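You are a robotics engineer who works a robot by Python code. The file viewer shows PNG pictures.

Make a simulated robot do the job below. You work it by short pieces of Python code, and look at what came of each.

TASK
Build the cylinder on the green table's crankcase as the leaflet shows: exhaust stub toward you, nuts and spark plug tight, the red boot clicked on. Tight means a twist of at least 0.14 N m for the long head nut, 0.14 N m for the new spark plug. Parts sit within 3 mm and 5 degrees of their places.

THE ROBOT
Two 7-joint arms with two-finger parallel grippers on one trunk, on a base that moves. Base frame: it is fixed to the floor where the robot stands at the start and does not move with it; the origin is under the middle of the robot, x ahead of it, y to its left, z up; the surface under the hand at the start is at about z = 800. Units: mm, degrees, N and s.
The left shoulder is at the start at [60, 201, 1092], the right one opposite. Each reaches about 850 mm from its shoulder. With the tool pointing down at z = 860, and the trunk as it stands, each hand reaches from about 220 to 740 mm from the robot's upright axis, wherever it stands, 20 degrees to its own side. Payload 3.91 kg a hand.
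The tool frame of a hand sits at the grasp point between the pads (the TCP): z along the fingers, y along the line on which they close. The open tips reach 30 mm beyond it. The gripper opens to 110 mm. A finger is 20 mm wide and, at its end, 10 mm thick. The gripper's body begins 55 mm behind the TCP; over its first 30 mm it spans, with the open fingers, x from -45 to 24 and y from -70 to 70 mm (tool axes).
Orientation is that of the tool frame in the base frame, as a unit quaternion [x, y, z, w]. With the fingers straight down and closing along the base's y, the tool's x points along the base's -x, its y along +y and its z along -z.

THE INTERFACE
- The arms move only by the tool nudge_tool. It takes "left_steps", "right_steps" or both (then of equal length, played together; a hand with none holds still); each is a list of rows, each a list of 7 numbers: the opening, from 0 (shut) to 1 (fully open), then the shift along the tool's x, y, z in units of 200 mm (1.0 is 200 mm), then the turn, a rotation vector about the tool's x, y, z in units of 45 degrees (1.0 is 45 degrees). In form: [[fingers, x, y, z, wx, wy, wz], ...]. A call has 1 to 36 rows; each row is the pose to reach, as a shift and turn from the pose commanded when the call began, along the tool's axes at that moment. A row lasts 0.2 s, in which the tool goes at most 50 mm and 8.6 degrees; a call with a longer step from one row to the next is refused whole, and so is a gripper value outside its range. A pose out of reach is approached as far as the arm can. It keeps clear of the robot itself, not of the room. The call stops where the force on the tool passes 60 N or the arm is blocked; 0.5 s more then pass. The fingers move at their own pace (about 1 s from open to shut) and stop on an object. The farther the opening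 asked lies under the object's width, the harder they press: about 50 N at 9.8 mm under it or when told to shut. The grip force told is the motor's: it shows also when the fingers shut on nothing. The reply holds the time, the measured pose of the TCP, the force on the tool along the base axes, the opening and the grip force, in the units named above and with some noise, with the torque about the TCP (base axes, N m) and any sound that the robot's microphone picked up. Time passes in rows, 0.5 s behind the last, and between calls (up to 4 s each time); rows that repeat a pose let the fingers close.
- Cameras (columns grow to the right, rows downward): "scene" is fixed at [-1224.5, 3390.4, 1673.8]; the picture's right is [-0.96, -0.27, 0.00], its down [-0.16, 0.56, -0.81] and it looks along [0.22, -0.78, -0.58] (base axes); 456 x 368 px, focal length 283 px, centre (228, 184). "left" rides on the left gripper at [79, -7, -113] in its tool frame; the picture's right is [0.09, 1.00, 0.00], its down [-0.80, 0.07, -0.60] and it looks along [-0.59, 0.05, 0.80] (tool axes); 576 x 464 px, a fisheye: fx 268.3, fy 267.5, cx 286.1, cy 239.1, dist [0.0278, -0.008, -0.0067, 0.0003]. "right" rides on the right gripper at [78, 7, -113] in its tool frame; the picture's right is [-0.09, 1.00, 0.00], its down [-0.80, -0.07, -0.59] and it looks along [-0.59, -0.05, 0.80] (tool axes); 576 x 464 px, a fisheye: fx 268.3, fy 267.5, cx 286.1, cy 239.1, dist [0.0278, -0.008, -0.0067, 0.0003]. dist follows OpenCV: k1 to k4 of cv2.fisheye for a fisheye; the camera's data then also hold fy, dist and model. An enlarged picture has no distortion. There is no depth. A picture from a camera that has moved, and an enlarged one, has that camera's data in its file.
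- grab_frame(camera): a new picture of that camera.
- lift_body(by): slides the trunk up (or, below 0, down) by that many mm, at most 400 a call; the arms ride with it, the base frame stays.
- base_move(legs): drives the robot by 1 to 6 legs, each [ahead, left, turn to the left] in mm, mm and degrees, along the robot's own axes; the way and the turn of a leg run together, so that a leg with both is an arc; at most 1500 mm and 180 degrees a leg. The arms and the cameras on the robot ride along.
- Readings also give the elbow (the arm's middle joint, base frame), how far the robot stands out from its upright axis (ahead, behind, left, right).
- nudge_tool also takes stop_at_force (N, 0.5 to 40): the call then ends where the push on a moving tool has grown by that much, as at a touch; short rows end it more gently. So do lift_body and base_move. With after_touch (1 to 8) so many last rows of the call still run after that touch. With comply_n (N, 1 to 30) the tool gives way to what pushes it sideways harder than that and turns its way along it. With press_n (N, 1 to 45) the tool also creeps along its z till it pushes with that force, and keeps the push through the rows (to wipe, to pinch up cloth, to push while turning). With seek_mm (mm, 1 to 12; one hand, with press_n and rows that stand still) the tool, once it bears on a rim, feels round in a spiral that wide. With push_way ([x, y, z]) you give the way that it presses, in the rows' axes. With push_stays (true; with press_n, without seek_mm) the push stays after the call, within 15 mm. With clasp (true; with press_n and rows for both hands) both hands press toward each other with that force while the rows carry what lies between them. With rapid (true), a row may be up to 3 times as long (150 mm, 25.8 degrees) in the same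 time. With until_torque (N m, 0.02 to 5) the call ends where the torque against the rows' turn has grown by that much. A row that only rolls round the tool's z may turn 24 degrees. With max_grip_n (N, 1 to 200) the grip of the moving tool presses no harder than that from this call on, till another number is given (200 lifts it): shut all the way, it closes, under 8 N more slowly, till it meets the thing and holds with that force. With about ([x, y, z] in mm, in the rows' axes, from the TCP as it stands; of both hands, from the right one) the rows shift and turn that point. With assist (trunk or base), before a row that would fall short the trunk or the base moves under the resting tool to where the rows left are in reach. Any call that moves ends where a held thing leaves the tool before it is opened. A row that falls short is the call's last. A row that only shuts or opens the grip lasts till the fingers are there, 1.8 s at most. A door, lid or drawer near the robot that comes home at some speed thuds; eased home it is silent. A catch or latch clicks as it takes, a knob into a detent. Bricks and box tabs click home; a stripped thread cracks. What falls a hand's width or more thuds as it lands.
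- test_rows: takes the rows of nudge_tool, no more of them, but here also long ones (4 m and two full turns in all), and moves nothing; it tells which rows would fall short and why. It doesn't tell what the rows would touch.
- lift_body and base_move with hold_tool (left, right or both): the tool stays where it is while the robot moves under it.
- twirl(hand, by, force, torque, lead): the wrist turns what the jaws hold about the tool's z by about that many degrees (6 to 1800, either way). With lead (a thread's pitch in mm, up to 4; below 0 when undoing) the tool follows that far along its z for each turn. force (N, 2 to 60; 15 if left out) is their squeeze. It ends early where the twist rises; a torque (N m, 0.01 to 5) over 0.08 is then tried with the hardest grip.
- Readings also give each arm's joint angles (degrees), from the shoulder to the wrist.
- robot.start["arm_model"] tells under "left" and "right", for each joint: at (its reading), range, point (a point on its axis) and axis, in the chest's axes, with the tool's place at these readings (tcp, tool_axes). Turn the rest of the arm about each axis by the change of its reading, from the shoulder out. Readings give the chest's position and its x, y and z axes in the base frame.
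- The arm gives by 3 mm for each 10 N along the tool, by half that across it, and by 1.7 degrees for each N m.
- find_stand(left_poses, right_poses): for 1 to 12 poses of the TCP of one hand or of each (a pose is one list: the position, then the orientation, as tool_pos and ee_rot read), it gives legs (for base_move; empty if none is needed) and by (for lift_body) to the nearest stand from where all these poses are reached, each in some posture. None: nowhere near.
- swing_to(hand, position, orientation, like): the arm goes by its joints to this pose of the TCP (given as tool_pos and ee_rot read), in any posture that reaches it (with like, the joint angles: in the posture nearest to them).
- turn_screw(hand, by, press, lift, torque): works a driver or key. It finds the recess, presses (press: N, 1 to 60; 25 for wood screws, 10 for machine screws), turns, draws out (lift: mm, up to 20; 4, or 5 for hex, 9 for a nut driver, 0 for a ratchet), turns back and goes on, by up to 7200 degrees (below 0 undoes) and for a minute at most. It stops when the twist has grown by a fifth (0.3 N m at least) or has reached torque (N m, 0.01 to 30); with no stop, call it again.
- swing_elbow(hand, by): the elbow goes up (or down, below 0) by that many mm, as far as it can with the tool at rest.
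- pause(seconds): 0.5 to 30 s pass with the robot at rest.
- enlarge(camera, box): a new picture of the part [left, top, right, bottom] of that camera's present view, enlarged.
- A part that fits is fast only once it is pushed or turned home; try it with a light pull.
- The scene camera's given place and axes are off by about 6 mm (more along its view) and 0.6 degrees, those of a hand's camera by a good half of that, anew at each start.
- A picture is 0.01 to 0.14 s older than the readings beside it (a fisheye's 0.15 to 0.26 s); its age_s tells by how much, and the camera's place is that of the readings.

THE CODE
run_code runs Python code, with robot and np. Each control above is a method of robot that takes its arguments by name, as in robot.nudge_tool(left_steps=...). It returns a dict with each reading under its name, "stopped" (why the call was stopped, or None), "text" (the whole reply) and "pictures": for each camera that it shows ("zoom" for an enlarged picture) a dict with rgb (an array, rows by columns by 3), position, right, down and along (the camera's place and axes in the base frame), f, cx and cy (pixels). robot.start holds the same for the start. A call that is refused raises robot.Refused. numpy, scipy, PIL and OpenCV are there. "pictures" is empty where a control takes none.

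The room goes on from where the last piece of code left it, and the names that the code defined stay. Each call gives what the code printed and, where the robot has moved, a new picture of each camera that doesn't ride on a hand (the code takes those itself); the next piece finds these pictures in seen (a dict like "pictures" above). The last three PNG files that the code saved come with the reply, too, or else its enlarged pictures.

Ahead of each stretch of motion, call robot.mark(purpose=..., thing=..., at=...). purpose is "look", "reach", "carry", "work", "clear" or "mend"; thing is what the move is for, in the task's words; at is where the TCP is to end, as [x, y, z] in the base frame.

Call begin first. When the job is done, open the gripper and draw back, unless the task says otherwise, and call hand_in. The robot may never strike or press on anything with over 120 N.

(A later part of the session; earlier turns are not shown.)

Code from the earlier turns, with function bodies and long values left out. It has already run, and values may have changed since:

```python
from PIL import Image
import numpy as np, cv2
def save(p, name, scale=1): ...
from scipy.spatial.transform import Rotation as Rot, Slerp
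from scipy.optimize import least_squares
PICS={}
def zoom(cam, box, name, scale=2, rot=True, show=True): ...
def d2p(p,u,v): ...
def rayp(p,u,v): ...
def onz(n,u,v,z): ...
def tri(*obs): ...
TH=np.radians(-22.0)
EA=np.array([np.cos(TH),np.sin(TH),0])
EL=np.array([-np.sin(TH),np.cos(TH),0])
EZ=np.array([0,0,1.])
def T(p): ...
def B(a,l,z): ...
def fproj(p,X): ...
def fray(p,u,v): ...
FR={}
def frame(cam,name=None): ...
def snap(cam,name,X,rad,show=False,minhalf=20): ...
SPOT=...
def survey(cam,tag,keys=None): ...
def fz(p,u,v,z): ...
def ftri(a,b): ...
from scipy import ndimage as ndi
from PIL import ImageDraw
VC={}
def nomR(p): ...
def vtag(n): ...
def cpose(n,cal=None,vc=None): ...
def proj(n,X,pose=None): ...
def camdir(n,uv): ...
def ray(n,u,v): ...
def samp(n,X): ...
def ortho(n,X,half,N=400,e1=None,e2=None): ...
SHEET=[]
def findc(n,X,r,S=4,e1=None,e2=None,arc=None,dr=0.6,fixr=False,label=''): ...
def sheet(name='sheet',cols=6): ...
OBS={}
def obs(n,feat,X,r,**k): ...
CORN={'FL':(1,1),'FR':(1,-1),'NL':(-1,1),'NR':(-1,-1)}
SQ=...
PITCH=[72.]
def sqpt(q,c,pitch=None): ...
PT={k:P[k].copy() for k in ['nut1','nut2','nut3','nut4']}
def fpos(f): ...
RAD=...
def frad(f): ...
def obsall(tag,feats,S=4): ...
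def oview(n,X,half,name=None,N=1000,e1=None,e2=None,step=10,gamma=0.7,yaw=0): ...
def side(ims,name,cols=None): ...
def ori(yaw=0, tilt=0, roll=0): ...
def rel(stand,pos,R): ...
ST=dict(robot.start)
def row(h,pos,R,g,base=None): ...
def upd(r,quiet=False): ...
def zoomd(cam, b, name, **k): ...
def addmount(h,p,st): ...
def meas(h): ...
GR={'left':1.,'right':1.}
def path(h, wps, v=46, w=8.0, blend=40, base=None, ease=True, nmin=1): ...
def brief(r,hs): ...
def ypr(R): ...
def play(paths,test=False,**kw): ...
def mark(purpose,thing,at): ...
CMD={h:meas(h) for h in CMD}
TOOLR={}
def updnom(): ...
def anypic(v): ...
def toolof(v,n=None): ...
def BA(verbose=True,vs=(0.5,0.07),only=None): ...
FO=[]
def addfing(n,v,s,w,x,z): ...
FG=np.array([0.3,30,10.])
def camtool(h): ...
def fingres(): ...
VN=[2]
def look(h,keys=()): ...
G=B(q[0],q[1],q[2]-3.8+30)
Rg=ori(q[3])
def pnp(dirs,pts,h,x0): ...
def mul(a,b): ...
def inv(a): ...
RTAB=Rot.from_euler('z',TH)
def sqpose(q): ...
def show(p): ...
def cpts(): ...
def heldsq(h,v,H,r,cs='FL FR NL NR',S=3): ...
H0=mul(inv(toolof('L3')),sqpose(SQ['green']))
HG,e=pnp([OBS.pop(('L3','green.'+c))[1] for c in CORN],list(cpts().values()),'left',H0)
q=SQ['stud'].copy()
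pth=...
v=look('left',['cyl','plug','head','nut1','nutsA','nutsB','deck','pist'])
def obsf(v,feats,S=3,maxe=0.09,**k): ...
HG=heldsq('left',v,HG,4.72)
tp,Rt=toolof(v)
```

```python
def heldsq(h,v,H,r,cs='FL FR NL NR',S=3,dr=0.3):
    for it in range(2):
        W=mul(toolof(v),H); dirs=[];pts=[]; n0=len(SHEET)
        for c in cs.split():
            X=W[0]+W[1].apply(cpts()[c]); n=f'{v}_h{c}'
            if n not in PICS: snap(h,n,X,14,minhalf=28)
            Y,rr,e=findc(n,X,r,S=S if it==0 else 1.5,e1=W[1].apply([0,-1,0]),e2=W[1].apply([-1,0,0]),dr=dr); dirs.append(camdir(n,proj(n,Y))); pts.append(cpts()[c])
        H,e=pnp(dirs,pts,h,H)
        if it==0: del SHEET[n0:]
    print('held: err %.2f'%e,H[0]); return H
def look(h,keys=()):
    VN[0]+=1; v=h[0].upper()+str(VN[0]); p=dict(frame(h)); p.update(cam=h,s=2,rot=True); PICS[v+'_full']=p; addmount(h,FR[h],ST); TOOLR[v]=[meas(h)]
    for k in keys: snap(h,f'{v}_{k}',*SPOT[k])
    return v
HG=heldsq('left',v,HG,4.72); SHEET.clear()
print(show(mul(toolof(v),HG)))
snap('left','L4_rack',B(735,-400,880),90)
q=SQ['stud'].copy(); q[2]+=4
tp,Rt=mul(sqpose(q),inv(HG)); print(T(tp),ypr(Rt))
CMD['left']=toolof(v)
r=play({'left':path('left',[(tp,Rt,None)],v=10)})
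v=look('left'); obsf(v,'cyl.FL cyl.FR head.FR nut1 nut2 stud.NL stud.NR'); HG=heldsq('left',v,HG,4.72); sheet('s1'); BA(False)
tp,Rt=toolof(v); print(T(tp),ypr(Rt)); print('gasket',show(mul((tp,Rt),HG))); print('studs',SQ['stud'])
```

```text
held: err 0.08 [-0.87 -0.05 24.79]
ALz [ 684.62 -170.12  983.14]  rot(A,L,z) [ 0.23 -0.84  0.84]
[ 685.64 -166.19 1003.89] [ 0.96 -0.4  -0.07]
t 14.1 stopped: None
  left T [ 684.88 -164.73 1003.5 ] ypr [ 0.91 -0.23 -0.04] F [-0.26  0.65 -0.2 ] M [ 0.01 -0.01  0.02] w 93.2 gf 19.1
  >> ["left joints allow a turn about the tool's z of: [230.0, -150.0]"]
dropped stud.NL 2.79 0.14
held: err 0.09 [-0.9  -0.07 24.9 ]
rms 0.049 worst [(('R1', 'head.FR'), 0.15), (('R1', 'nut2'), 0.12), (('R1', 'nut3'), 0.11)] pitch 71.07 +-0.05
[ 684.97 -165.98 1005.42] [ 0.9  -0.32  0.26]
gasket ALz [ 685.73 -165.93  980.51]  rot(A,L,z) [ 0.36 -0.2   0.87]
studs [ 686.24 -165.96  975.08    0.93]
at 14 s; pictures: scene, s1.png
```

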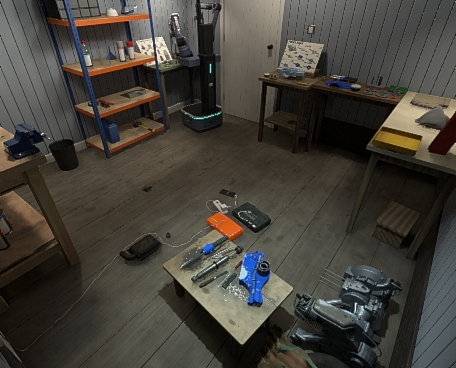

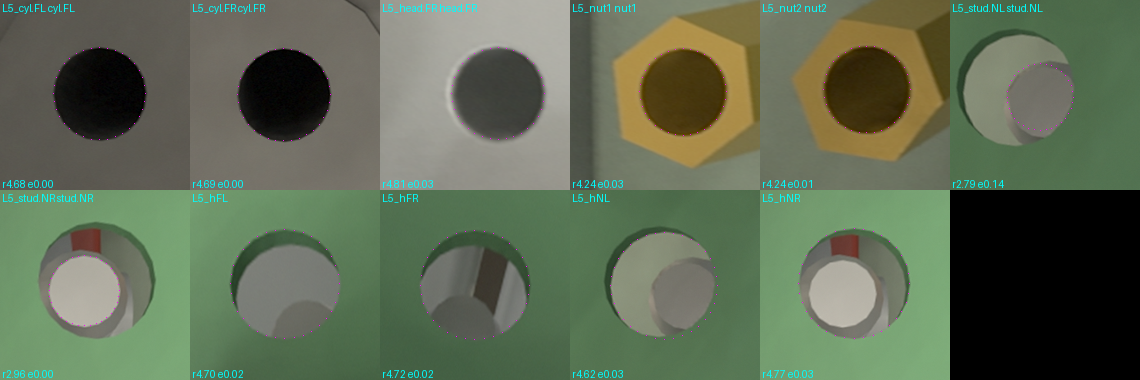

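```python
CMD['left']=toolof(v); tp,Rt=CMD['left']
p1=tp+B(0.5,0,-4); p2=np.r_[p1[:2],926]
r=play({'left':path('left',[(p1,Rt,None),(p2,Rt,None)],v=5,ease=False,blend=1)},stop_at_force=6)
v=look('left'); frame('left','fl'); frame('right','fr')
zoom('scene',[160,25,200,65],'s_grip',rot=False)
```

```text
t 17.8 stopped: None
  left T [ 684.49 -165.11  924.5 ] ypr [ 0.91 -0.2  -0.15] F [ 0.63 -1.04  0.4 ] M [-0.03 -0.04  0.08] w 93.2 gf 19.3
  >> ["left joints allow a turn about the tool's z of: [230.0, -160.0]"]
at 18 s; pictures: scene, fl.png, fr.png, s_grip.png
```

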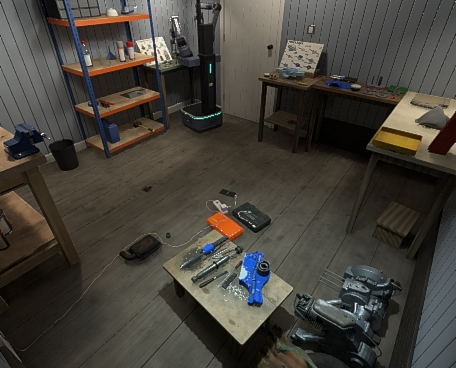

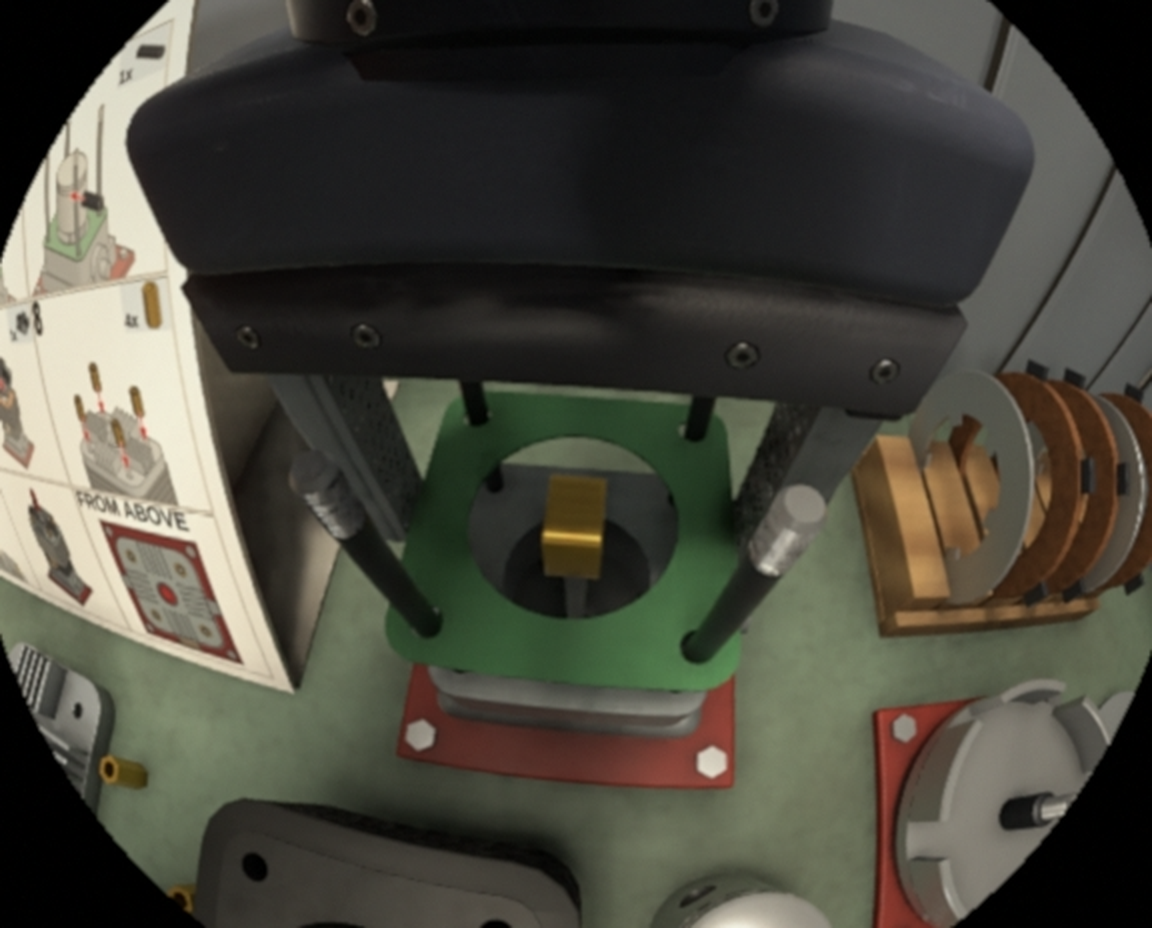

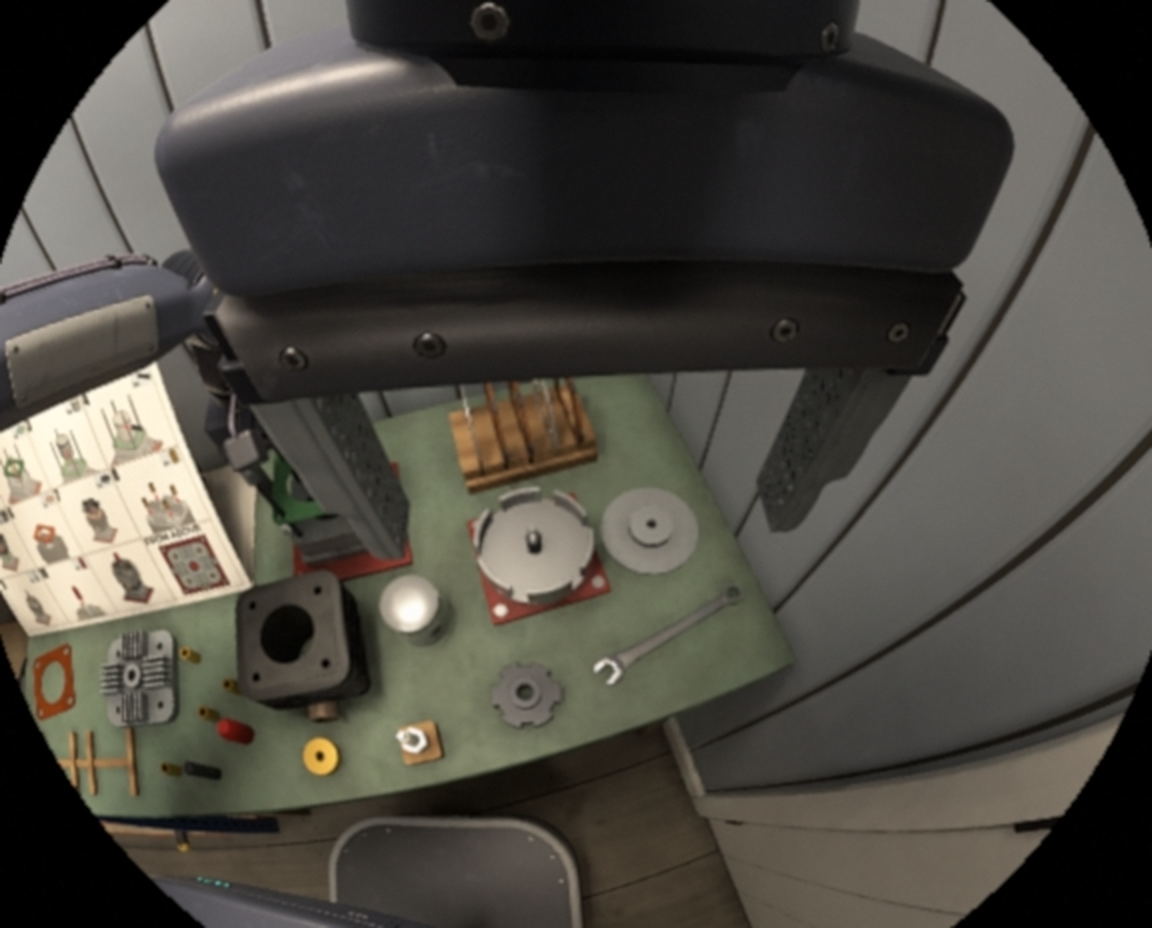

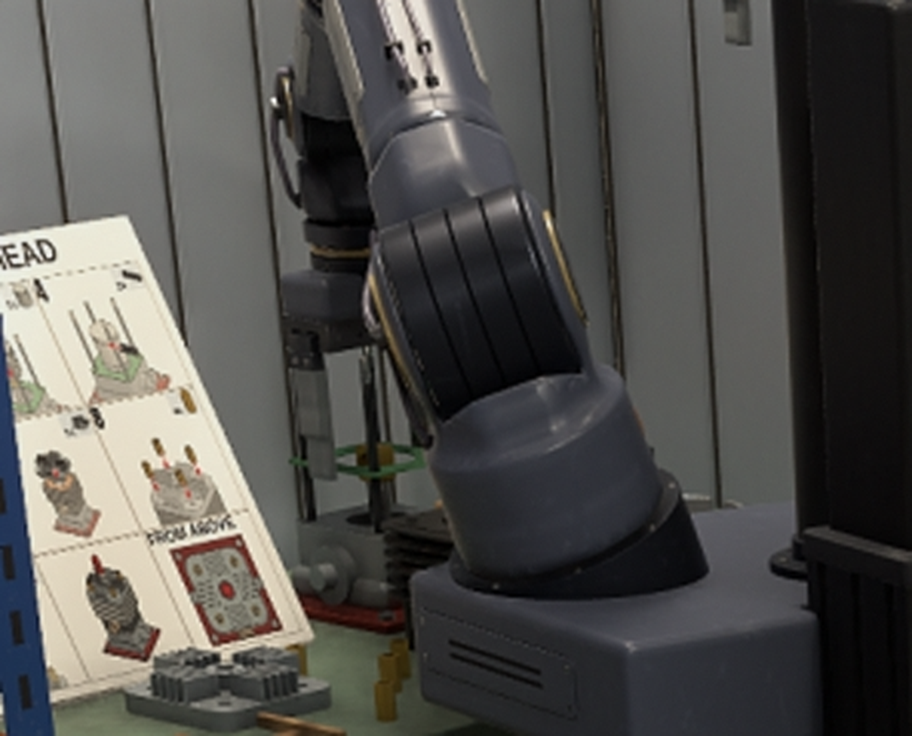

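```python
obsf(v,'cyl.FL nut1 stud.NL stud.NR')
PT['deck']=B(686.2,-166,858); RAD['deck']=27
Y,rr,e=findc('R0_deck',PT['deck'],27,S=4,dr=2); print(rr); RAD['deck']=rr
for n in ['R0_deck','L0_deck','L1_deck']: obs(n,'deck',PT['deck'],rr,S=4)
sheet('s1'); BA(only=['stud','deck'])
snap('left',v+'_eye',B(686,-166,900),25)
C=B(*SQ['stud'][:2],0); YT=SQ['stud'][3]
side([oview(n,C+[0,0,909],20,N=400,step=5,yaw=YT) for n in ['R0_deck','L0_deck','L1_deck',v+'_eye']],'o1')
print(v)
```

```text
26.190135710835857
rms 0.050 worst [(('R1', 'head.FR'), 0.15), (('R1', 'nut2'), 0.12), (('R1', 'nut3'), 0.11)] pitch 71.02 +-0.05
calL [-2.56  2.3   5.43 -0.01  0.19 -0.03] [0.13 0.32 0.87 0.03 0.03 0.03]
calR [ 2.03 -0.21  0.83  0.03  0.35 -0.59] [0.15 0.33 0.85 0.04 0.04 0.04]
view corr rms [0.9  0.66 0.66 0.08 0.04 0.05]
stud [ 685.7  -165.91  975.46    0.93] [0.54 0.19 0.86 0.04]
deck [ 685.62 -165.89  858.71] [0.53 0.29 0.92]
L6
at 18 s; pictures: s1.png, o1.png
```

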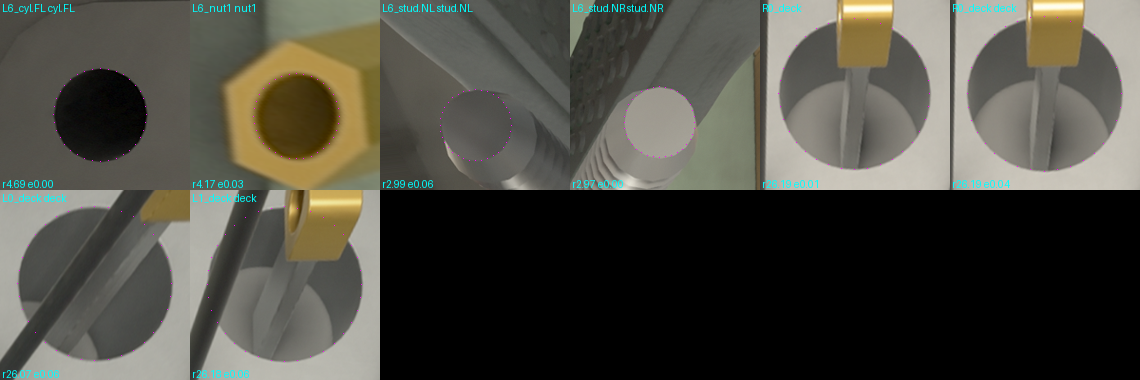

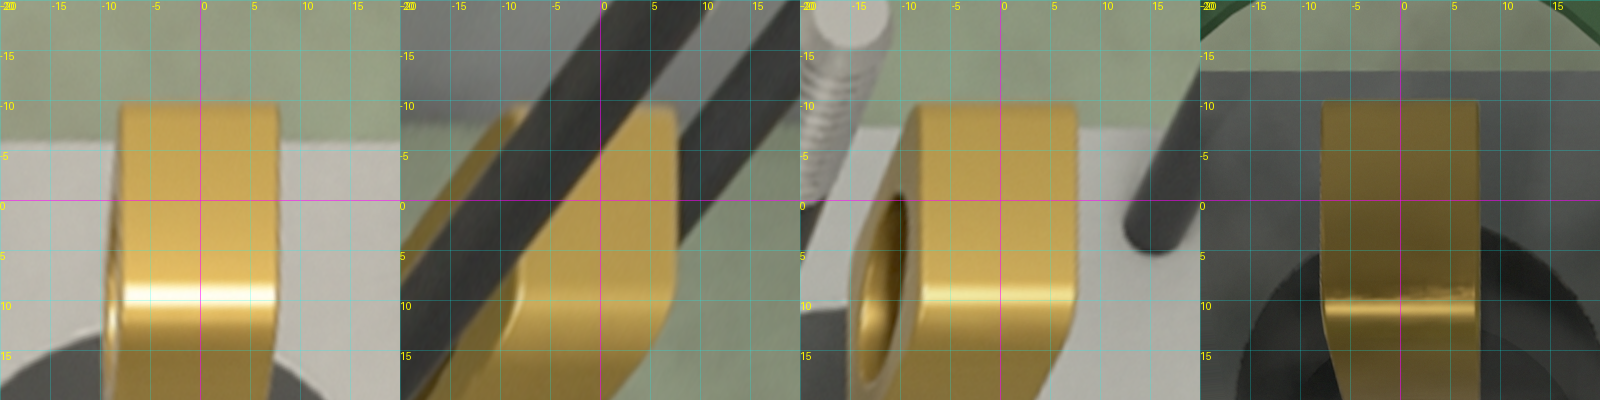

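```python
for vv in ['L4','L5','L6']: print(vv,VC[vv],T(toolof(vv)[0]),ypr(toolof(vv)[1]))
CMD['left']=toolof(v); tp,Rt=CMD['left']
r=play({'left':path('left',[(np.r_[tp[:2],890.5],Rt,None)],v=4,ease=False)},stop_at_force=4)
v=look('left'); frame('left','fl')
```

```text
L4 [ 0.03 -0.83 -0.35 -0.09  0.05  0.08] [ 683.27 -169.75 1007.54] [0.89 0.49 0.07]
L5 [-0.41 -0.62  0.95  0.19 -0.08  0.02] [ 684.66 -165.94 1005.27] [ 0.89 -0.31  0.24]
L6 [ 1.56 -0.79  0.46  0.09 -0.02 -0.08] [ 686.14 -164.97  924.71] [ 0.91 -0.33 -0.04]
t 20.1 stopped: None
  left T [ 684.29 -164.87  891.8 ] ypr [ 0.91 -0.23 -0.04] F [ 0.39 -0.17 -0.6 ] M [-0.03  0.02  0.02] w 93.2 gf 18.9
  >> ["left joints allow a turn about the tool's z of: [230.0, -160.0]"]
at 20 s; pictures: scene, fl.png
```

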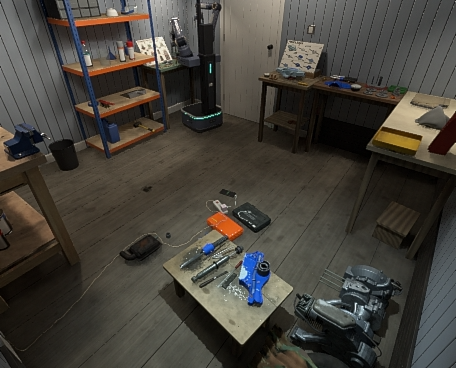

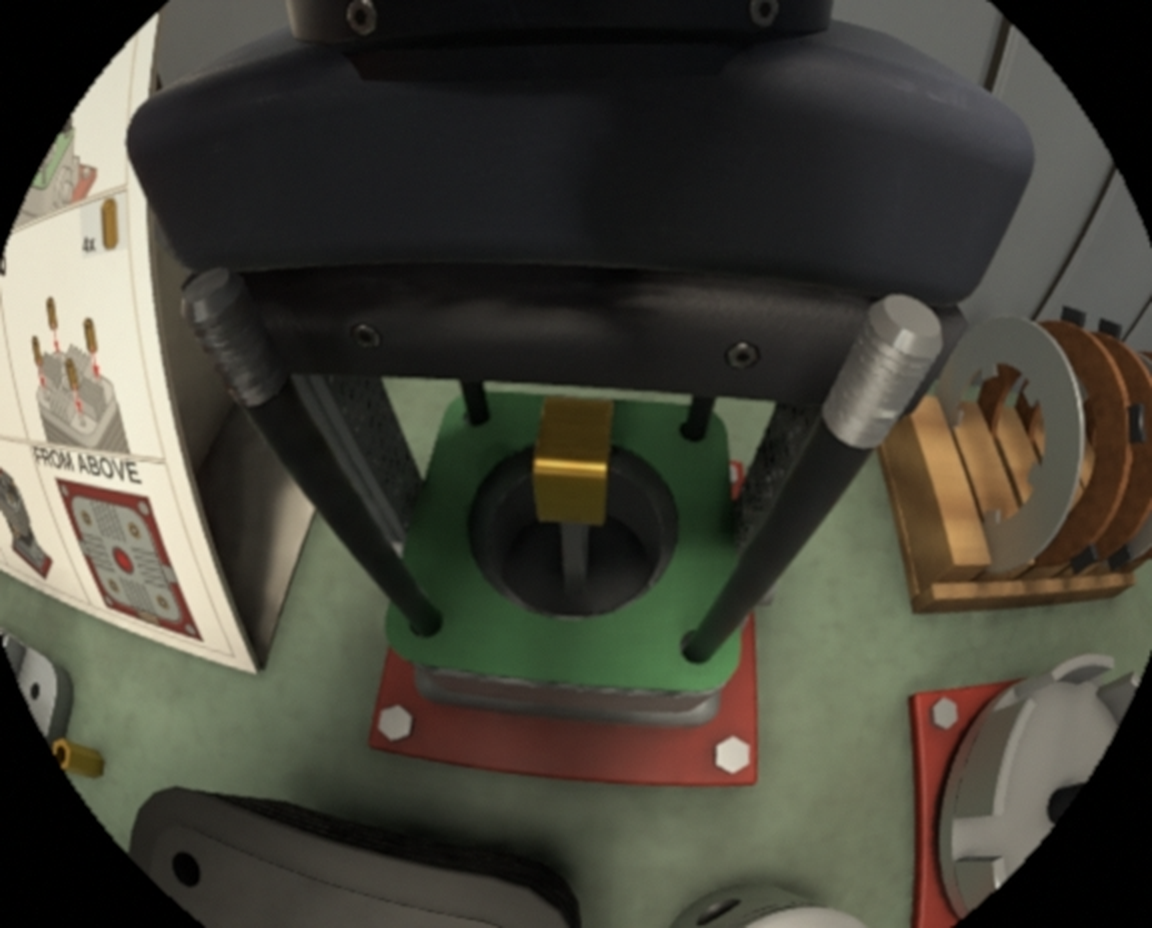

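```python
obsf(v,'cyl.FL stud.NL stud.NR'); SHEET.clear()
pc=tri(('r_cyl',803,340),('l_case',610,974))[0]; print(T(pc))
def arcto(n,X,half,away=False):
    d=cpose(n)[0]-X; a=np.degrees(np.arctan2(d@-EA,d@-EL))+(180 if away else 0); return (a-half,a+half)
for n in ['R0_pist','R1_pist','R2_pist','L1_pist']:
    X=np.r_[pc[:2],798.6]; Y,rr,e=findc(n,X,28.3,S=4,dr=1,arc=arcto(n,X,75)); print(n,'bottom',T(Y),rr,e)
rs=[]
for n in ['R0_pist','R1_pist','R2_pist','L1_pist','L0_pist']:
    X=np.r_[pc[:2],853]; Y,rr,e=findc(n,X,28,S=4,dr=1); print(n,'top',T(Y),rr,e); OBS[(vtag(n),'pist')]=(n,camdir(n,proj(n,Y)))
PT['pist']=Y; sheet('s1'); BA(only=['pist','stud'])
def unwrap(n,C,r,a0,a1,z0,z1,k=12,Rm=None):
    a=np.radians(np.arange(a0,a1,np.degrees(1/k/r))); z=np.arange(z1,z0,-1/k); Rm=Rm or RTAB
    X=np.stack(np.broadcast_arrays(-r*np.cos(a)[None],-r*np.sin(a)[None],z[:,None]),-1)
    return samp(n,C+X@Rm.as_matrix().T),np.degrees(a),z
def findhole(n,C,r,a,z,rh=7.4,Rm=None,label=''):
    # hole through a cylinder's wall: edge fit of azimuth (0 = toward -A, CCW), height and radius
    Rm=Rm or RTAB; t=np.radians(np.arange(0,360,6)); q=np.array([a,z,rh],float)
    def surf(q,u,w):
        X=np.stack([-np.sqrt(r*r-u*u),-u,w+q[1]],-1); return C+X@(Rm*Rot.from_euler('z',q[0],degrees=True)).as_matrix().T
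    for S in (3,1.5,0.8):
        s=np.linspace(-S,S,41)+q[2]; u=s[None]*np.cos(t)[:,None]; w=s[None]*np.sin(t)[:,None]
        G=np.linalg.norm(ndi.gaussian_filter1d(samp(n,surf(q,u,w)),0.25/(S/20),axis=1,order=1),axis=2); k=G.argmax(1); pu=s[k]*np.cos(t); pw=s[k]*np.sin(t)
        x=least_squares(lambda x:(np.hypot(pu-x[0],pw-x[1])-x[2])*np.sqrt(G.max(1)/G.max()),[0,0,q[2]],loss='cauchy',f_scale=S/8).x
        q=np.array([q[0]+np.degrees(x[0]/r),q[1]+x[1],x[2]])
    g=np.linspace(-12,12,190); im=samp(n,surf(q,g[None]+0*g[:,None],-g[:,None]+0*g[None])); t_=Image.fromarray((255*(np.clip(im,0,255)/255)**.7).astype(np.uint8)); d=ImageDraw.Draw(t_)
    for tt in t: d.point([(95+q[2]*np.cos(tt)*95/12,95+q[2]*np.sin(tt)*95/12)],fill=(255,0,255))
    d.text((2,2),n,fill=(0,255,255)); SHEET.append(t_); return q
C=np.r_[PT['pist'][:2],798.6]
im,a,z=unwrap('R1_pist',C,28.4,-20,110,-5,62); Image.fromarray((255*(np.clip(im,0,255)/255)**.7).astype(np.uint8)).save('o1.png'); print(im.shape)
```

```text
dropped stud.NL 2.64 0.2
[ 548.85 -236.14  854.52]
R0_pist bottom [ 550.42 -236.19  798.6 ] 28.164223402019893 0.15946754130717622
R1_pist bottom [ 551.69 -235.3   798.6 ] 29.311332711206056 0.09882467895451974
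R2_pist bottom [ 551.62 -235.56  798.6 ] 29.153481194689927 0.08975804437409707
L1_pist bottom [ 549.56 -235.77  798.6 ] 27.2271563494814 0.25182450191968897
R0_pist top [ 550.78 -236.39  853.  ] 28.465194379354998 0.006794706845724363
R1_pist top [ 550.78 -236.44  853.  ] 28.45631688357592 0.040705167919155016
R2_pist top [ 550.84 -236.48  853.  ] 28.468790369420358 0.02499791125431905
L1_pist top [ 550.72 -236.35  853.  ] 28.44906656011985 0.024989748872243922
L0_pist top [ 550.79 -236.39  853.  ] 28.55481233127261 0.044303292279128215
rms 0.049 worst [(('R1', 'head.FR'), 0.15), (('R1', 'nut2'), 0.12), (('R1', 'nut3'), 0.11)] pitch 71.03 +-0.04
calL [-2.34  2.38  5.36  0.01  0.17 -0.02] [0.13 0.32 0.86 0.03 0.03 0.03]
calR [ 2.08 -0.18  0.81  0.04  0.34 -0.58] [0.15 0.33 0.85 0.04 0.04 0.04]
view corr rms [0.87 0.9  0.74 0.08 0.04 0.05]
stud [ 685.56 -166.04  975.37    0.91] [0.52 0.18 0.85 0.04]
pist [ 550.6  -236.5   852.86] [0.46 0.26 0.89]
(804, 774, 3)
at 20 s; pictures: s1.png, o1.png
```

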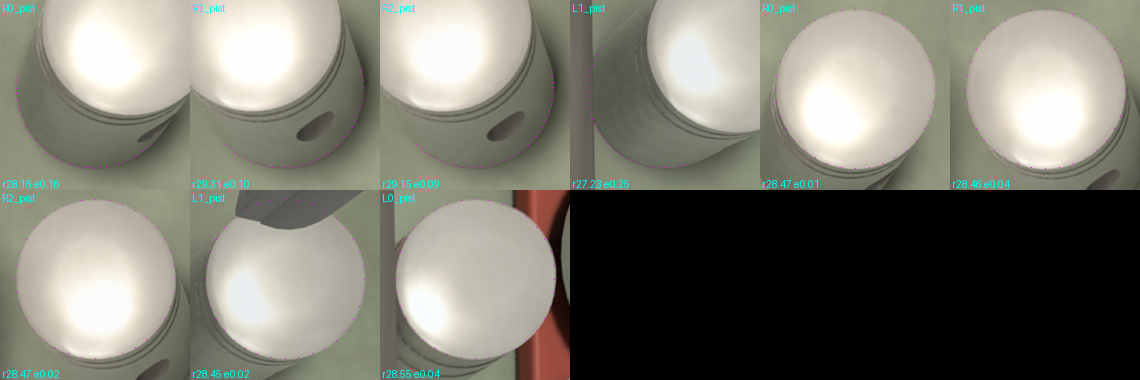

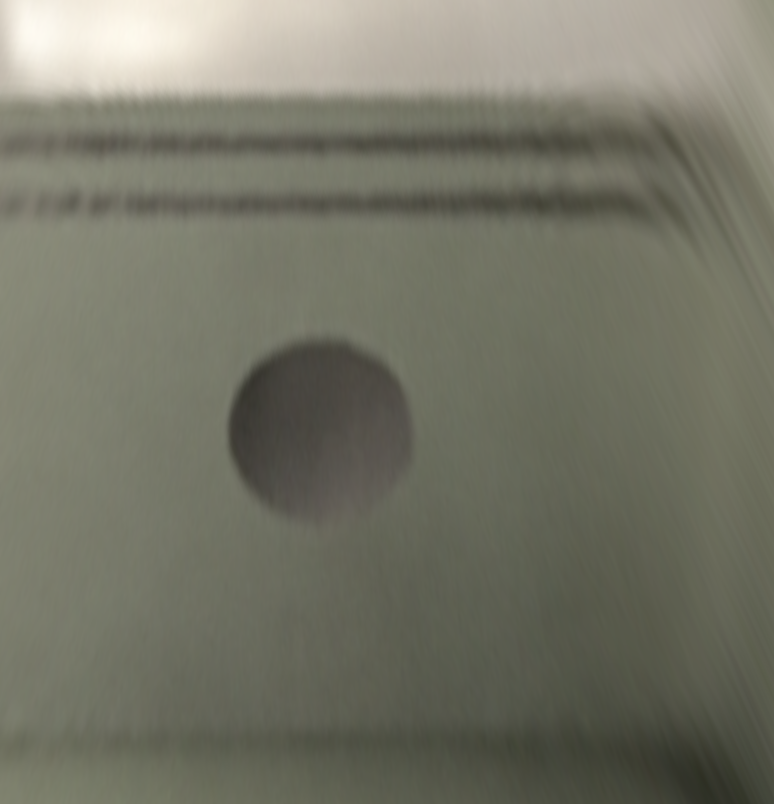

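```python
C=np.r_[PT['pist'][:2],798.8]
for n in ['R1_pist','R2_pist']: print(findhole(n,C,28.5,34,26,7.6))
SHEET.clear()
CMD['left']=toolof(v); tp,Rt=CMD['left']; CMD['right']=toolof('R2')
LW=(B(563,55,1031),ori(-61,48))
pl_=[(tp,Rt,1.),(tp,Rt,1.)]; GR['left']=1.
pl_+=path('left',[(np.r_[tp[:2],1050],Rt,None),(B(600,-70,1065),ori(-20,15),None),(*LW,None)],blend=35,v=40)
RP1=(np.r_[PT['pist'][:2],935],ori(34))
pr_=path('right',[(RP1[0]+B(-10,-15,70),ori(28),80),(*RP1,68)],v=35,blend=60)
pr_=[(*CMD['right'],1.)]*(len(pl_)+2-len(pr_))+pr_
play({'left':pl_,'right':pr_},test=True); print(len(pl_),len(pr_))
```

```text
[33.83 26.15  7.64]
[34.   26.07  7.68]
20 rows: every row is in reach
18 20
at 20 s; pictures: scene
```

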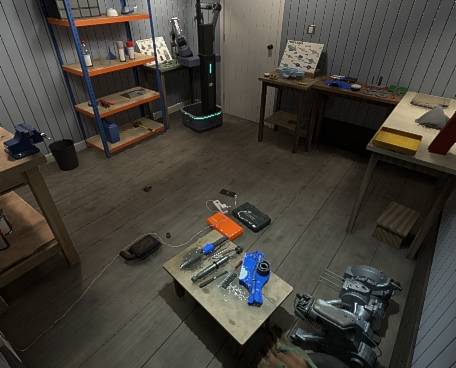

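```python
mark('clear','green base gasket',LW[0])
r=play({'left':pl_,'right':pr_}); print(T(r['left_elbow']),T(r['right_elbow']),r['left_joint angles'],r['right_joint angles'])
```

```text
t 25.9 stopped: None
  left T [ 563.53   55.01 1031.1 ] ypr [-61.01  47.74  -0.17] F [-0.46 -0.73  0.  ] M [0. 0. 0.] w 110.2 gf 0.2
  right T [ 550.93 -236.54  935.4 ] ypr [33.93 -0.23  0.02] F [-0.44 -0.5  -0.3 ] M [-0.02  0.01 -0.01] w 67.1 gf 0.0
  >> ["left joints allow a turn about the tool's z of: [60.0, -290.0]", "right joints allow a turn about the tool's z of: [250.0, -190.0]"]
[ 297.72  280.45 1397.8 ] [ 339.32 -373.49 1328.8 ] [32.4, 7.9, 20.7, 130.5, 54.0, 25.3, -113.0] [-0.1, 41.7, 19.8, 101.3, -41.8, 53.2, -1.0]
at 26 s; pictures: scene
```

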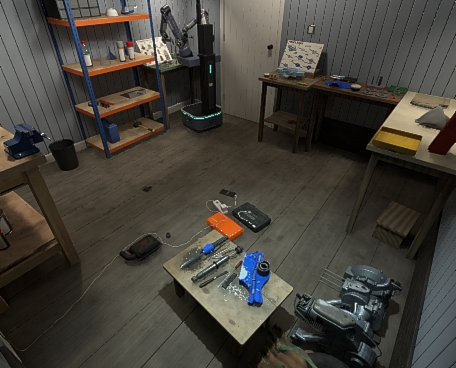

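```python
vl=look('left'); vr=look('right'); print(vl,vr)
def fulls(name='f'):
    side([Image.fromarray(FR[h]['rgb']).resize((864,696),Image.LANCZOS).rotate(180) for h in ('left','right')],name)
fulls()
snap('left',vl+'_case',B(686,-166,900),75,show=True)
```

```text
L8 R9
at 26 s; pictures: f.png, L8_case.png
```

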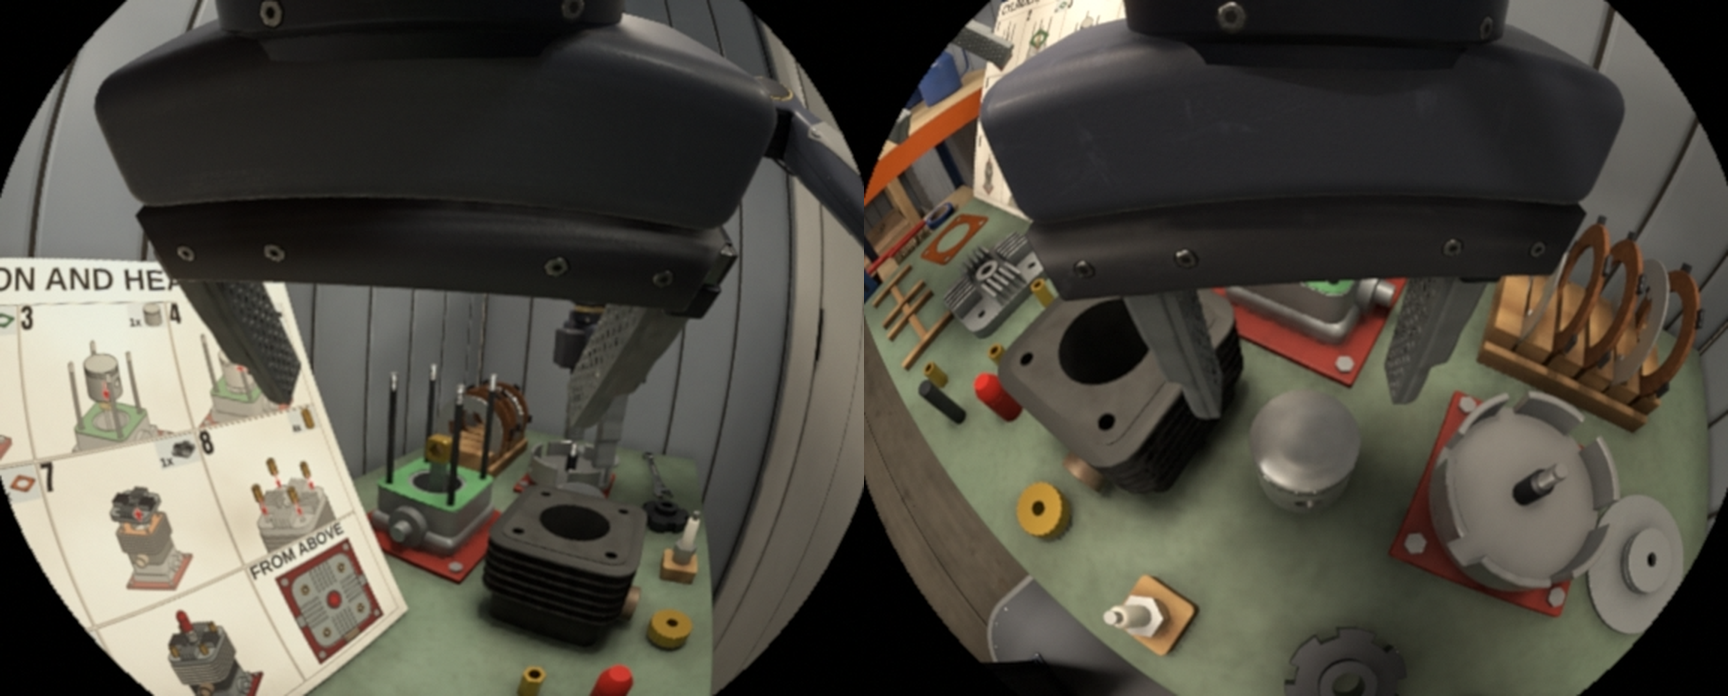

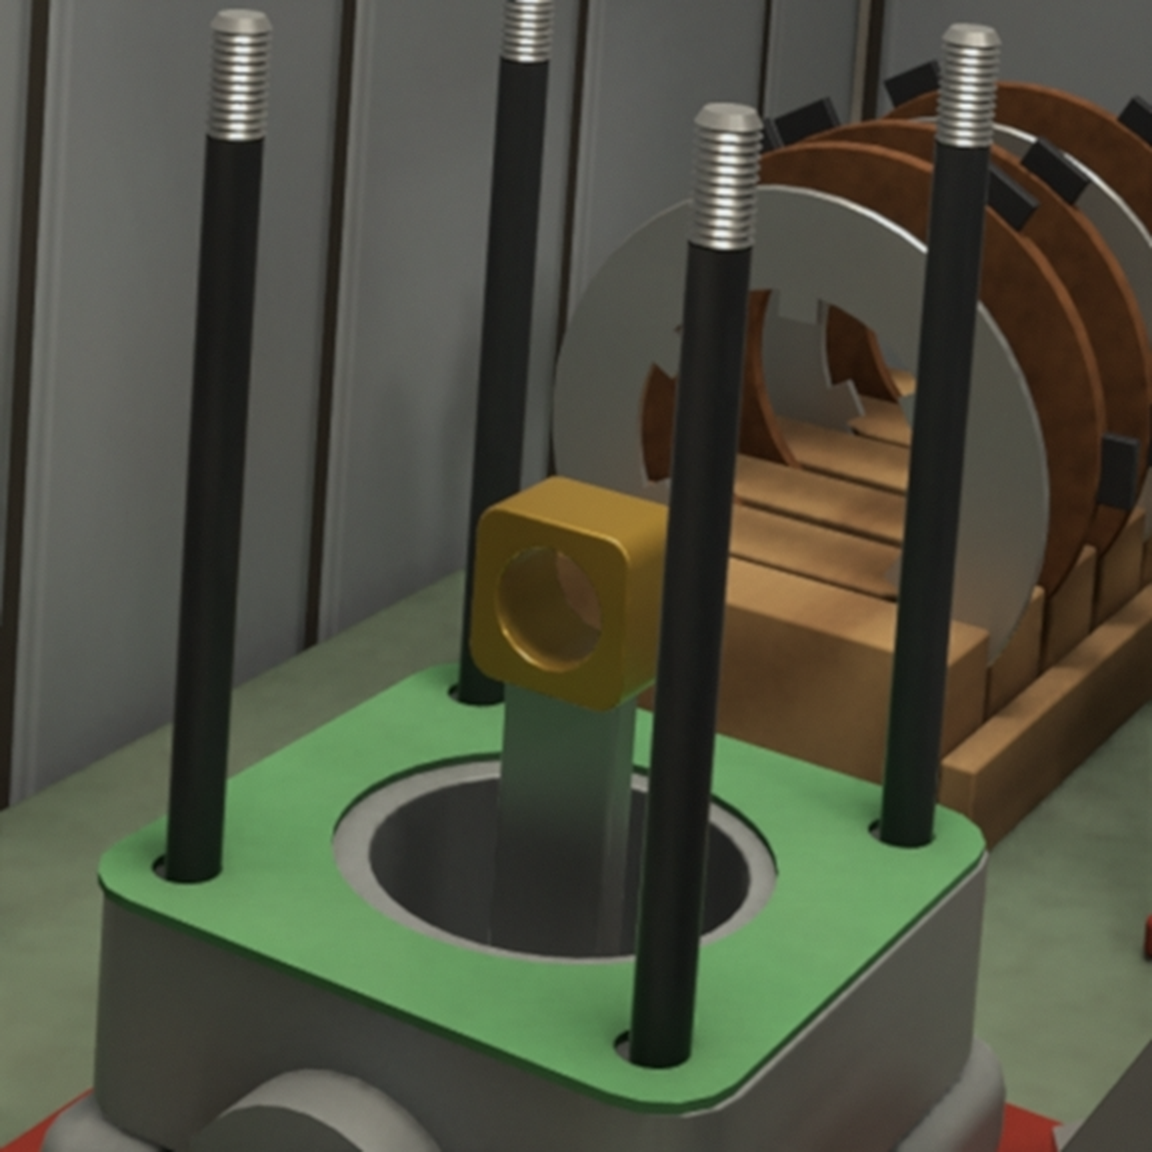

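```python
RAD['pist']=28.48; RAD['cyl']=4.66
for k in ('nut1','nut2','nut3','nut4'): RAD[k]=4.27
obsf(vl,'stud.FL stud.FR stud.NL stud.NR cyl.FL cyl.FR cyl.NL cyl.NR nut2 boot plug',S=4,maxe=.12)
obsf(vr,'cyl.NL cyl.NR plug pist pin boot nut1 nut4 nut3 head.NR')
sheet('s1'); BA()
C=B(*SQ['stud'][:2],0); YT=SQ['stud'][3]; RC=RTAB*Rot.from_euler('z',YT,degrees=True); eA,eL=RC.apply([1,0,0]),RC.apply([0,1,0])
snap('left',vl+'_eye',C+[0,0,897],20); snap('left',vl+'_cyl',B(533,-66,845),65)
print('eye',[ (T(Y),rr,e) for Y,rr,e in [findc(vl+'_eye',C+8*eL+[0,0,897],8,S=3,e1=-eA,e2=-EZ,dr=1)]]); SHEET.clear()
side([oview(vl+'_eye',C+8*eL+[0,0,897],16,N=500,step=4,e1=-eA,e2=-EZ),oview(vl+'_case',fpos('stud.NL')+[0,0,-10],12,N=500,step=5,e1=Rot.from_euler('z',25,degrees=True).apply(-eA),e2=-EZ),
 oview(vl+'_cyl',fpos('cyl.C')+57*eL-[0,0,40],50,N=500,step=10,e1=-eA,e2=-EZ,gamma=.5)],'o1')
tp,Rt=toolof(vr); ims=[]
for s in (1,-1):
    X=tp+Rt.apply([0,s*(ST['right_grip_width']/2+FG[0]),15]); snap('right',f'{vr}_f{s}',X,28)
    ims.append(oview(f'{vr}_f{s}',X,25,N=600,e1=Rt.apply([1,0,0]),e2=Rt.apply([0,0,1]),step=5,gamma=.6))
side(ims,'o2'); print(FG, T(tp),ypr(Rt))
```

```text
dropped stud.FL 3.08 0.14
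dropped stud.FR 2.97 0.13
dropped stud.NR 3.07 0.14
dropped pist 28.73 0.03
rms 0.047 worst [(('R1', 'head.FR'), 0.14), (('R1', 'nut2'), 0.12), (('R1', 'nut3'), 0.11)] pitch 70.98 +-0.04
calL [-2.31  2.58  4.34 -0.    0.17 -0.02] [0.13 0.27 0.39 0.03 0.03 0.03]
calR [ 2.08 -0.11  0.16  0.05  0.33 -0.6 ] [0.14 0.28 0.44 0.03 0.04 0.03]
view corr rms [0.82 0.85 0.81 0.07 0.05 0.05]
cyl [ 532.45 -123.6   885.06    0.92] [0.25 0.15 0.41 0.03]
green [440.79 295.81 810.76   0.9 ] [0.31 0.26 0.45 0.03]
head [539.97 123.54 813.86   0.9 ] [0.27 0.2  0.43 0.04]
orange [552.16 311.77 801.63  11.92] [0.32 0.27 0.45 0.04]
stud [ 685.05 -166.12  976.42    0.92] [0.27 0.17 0.41 0.04]
boot [464.57 -20.68 844.05] [0.24 0.18 0.42]
deck [ 684.99 -166.12  859.72] [0.29 0.23 0.46]
nut1 [558.6   41.49 824.07] [0.26 0.18 0.42]
nut2 [515.25 -16.25 824.07] [0.25 0.17 0.42]
nut3 [488.89  18.45 824.07] [0.25 0.18 0.42]
nut4 [431.44  77.66 824.1 ] [0.26 0.2  0.43]
pin [425.25  22.21 852.07] [0.25 0.19 0.43]
pist [ 550.22 -236.58  853.99] [0.26 0.19 0.43]
plug [ 425.87 -212.33  872.09] [0.25 0.18 0.42]
eye [(array([ 684.97, -158.12,  897.9 ]), np.float64(8.169967309752106), np.float64(0.10098107354447805))]
[ 1.   29.82  9.92] [ 550.54 -236.08  934.39] [33.97 -0.24  0.06]
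at 26 s; pictures: s1.png, o1.png, o2.png
```

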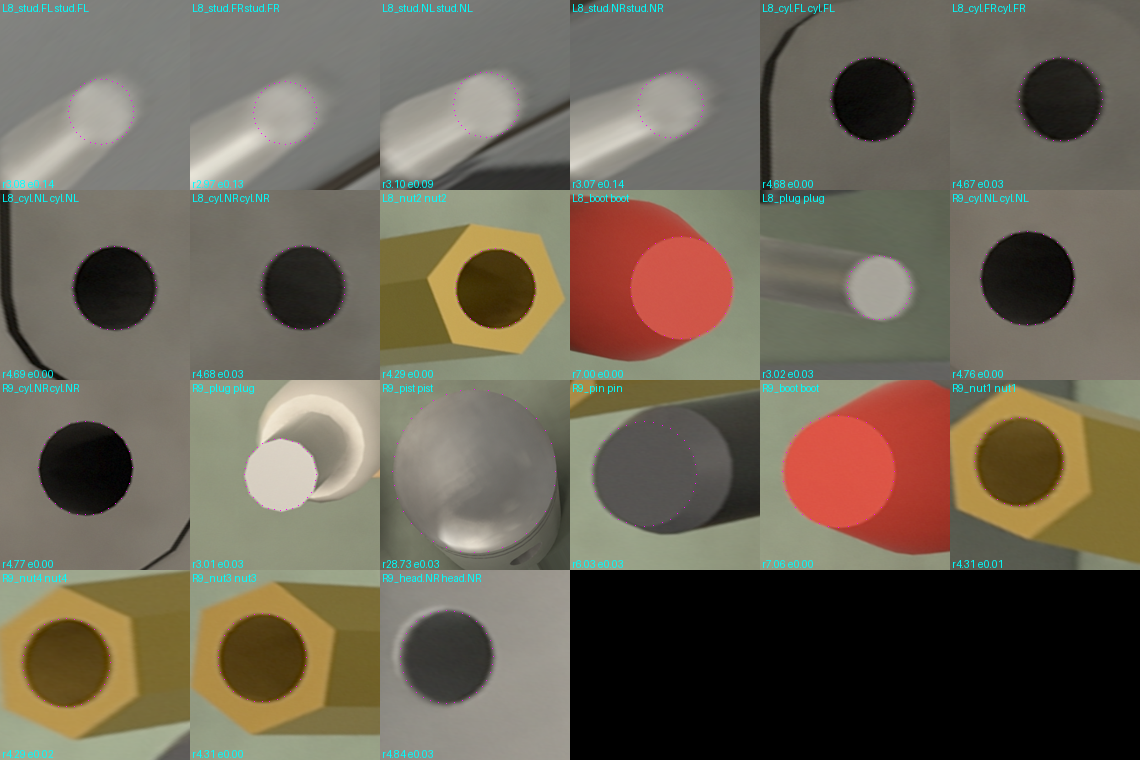

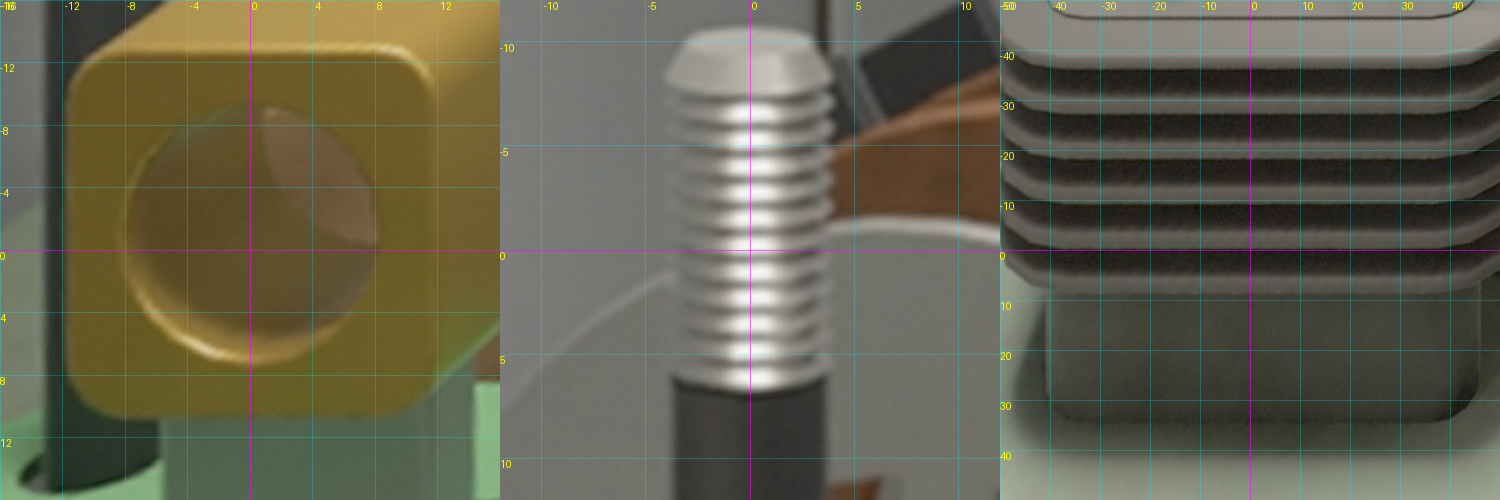

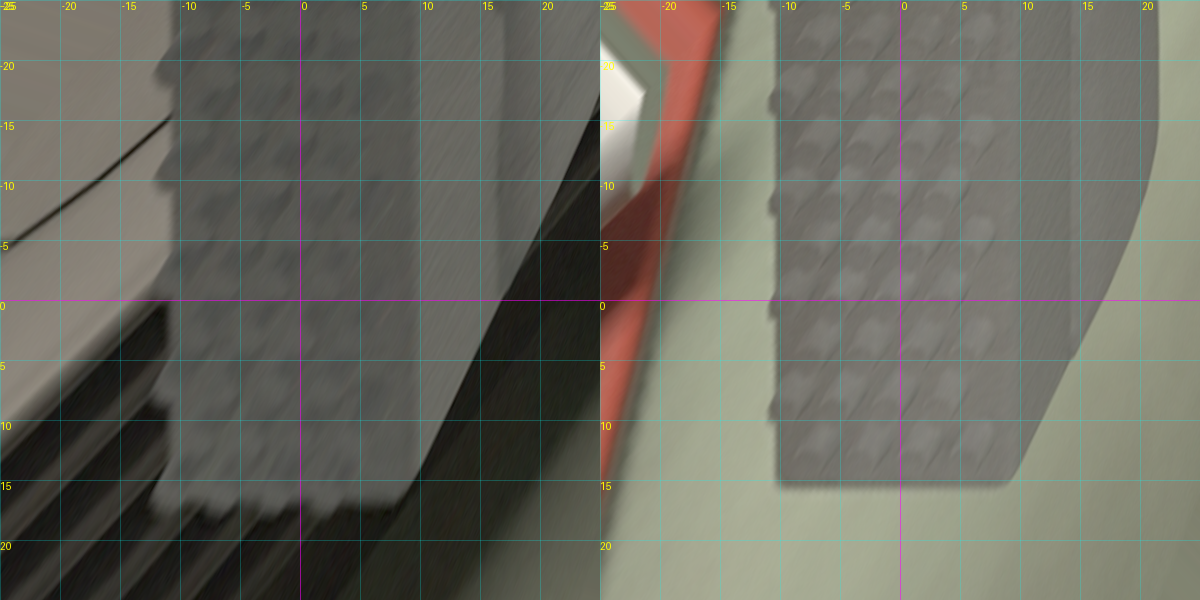

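```python
def addfing(n,v,s,w,x,z):
    tp,Rt=toolof(v); FO.append((PICS[n]['cam'],s,w,camdir(n,proj(n,tp+Rt.apply([x,s*(w/2+FG[0]),z])))))
addfing(vr+'_f1',vr,1,67.1,-10.8,31.5); addfing(vr+'_f-1',vr,-1,67.1,-10.4,30.6)
RAD['pist']=28.7
C=np.r_[PT['pist'][:2],800]; print(findhole(vr+'_pist',C,28.7,34,26,7.6),findhole('R1_pist',C,28.7,34,26,7.6)); SHEET.clear()
CMD['right']=toolof(vr)
G=np.r_[PT['pist'][:2],860]; Rg=ori(34)
mark('reach','piston',G)
r=play({'right':path('right',[(G,Rg,None)],v=28)+[(G,Rg,0.)]},max_grip_n=35)
```

```text
[34.19 27.29  7.65] [33.8  26.66  7.62]
t 27.6 stopped: stopped in row 6 (right hand): the force on the tool passed its limit at 63 N (the readings are from after the stop); the commanded pose is now the measured one
  right T [ 552.61 -235.65  883.2 ] ypr [34.75 -0.29  2.57] F [ 1.45  0.15 -0.5 ] M [0.01 0.02 0.  ] w 73.8 gf 2.6
  >> ["right joints allow a turn about the tool's z of: [250.0, -190.0]", 'stops so far: 1, the hardest at 63 N', 'stopped in row 6 (right hand): the force on the tool passed its limit at 63 N (the readings are from after the stop); the commanded pose is now the measured one']
at 28 s; hardest force stop 63 N; pictures: scene
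```

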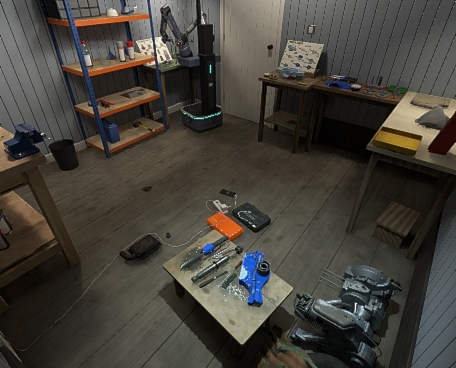

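```python
vr=look('right'); obsf(vr,'cyl.NL cyl.NR plug pin boot'); BA(False); print(FG)
tp,Rt=toolof(vr); print(vr,T(tp),ypr(Rt))
snap('right',vr+'_p',PT['pist'],40,show=True)
Y,rr,e=findc(vr+'_p',PT['pist'],28.7,S=3); print(T(Y),rr,e,T(PT['pist']), Rt.inv().apply(Y-tp))
print(findhole(vr+'_p',np.r_[Y[:2],800],28.7,34,26,7.6)); sheet('s1')
```

```text
rms 0.047 worst [(('R1', 'head.FR'), 0.14), (('R1', 'nut2'), 0.13), (('R1', 'nut3'), 0.11)] pitch 71.01 +-0.04
[ 0.78 29.56  9.86]
R10 [ 552.3  -235.51  884.47] [34.65 -0.    2.33]
[ 551.73 -233.59  853.58] 28.80589381972983 0.3838761430256241 [ 550.42 -236.67  853.58] [-0.62  0.64 30.94]
[34.55 26.81  7.77]
at 29 s; pictures: R10_p.png, s1.png
```

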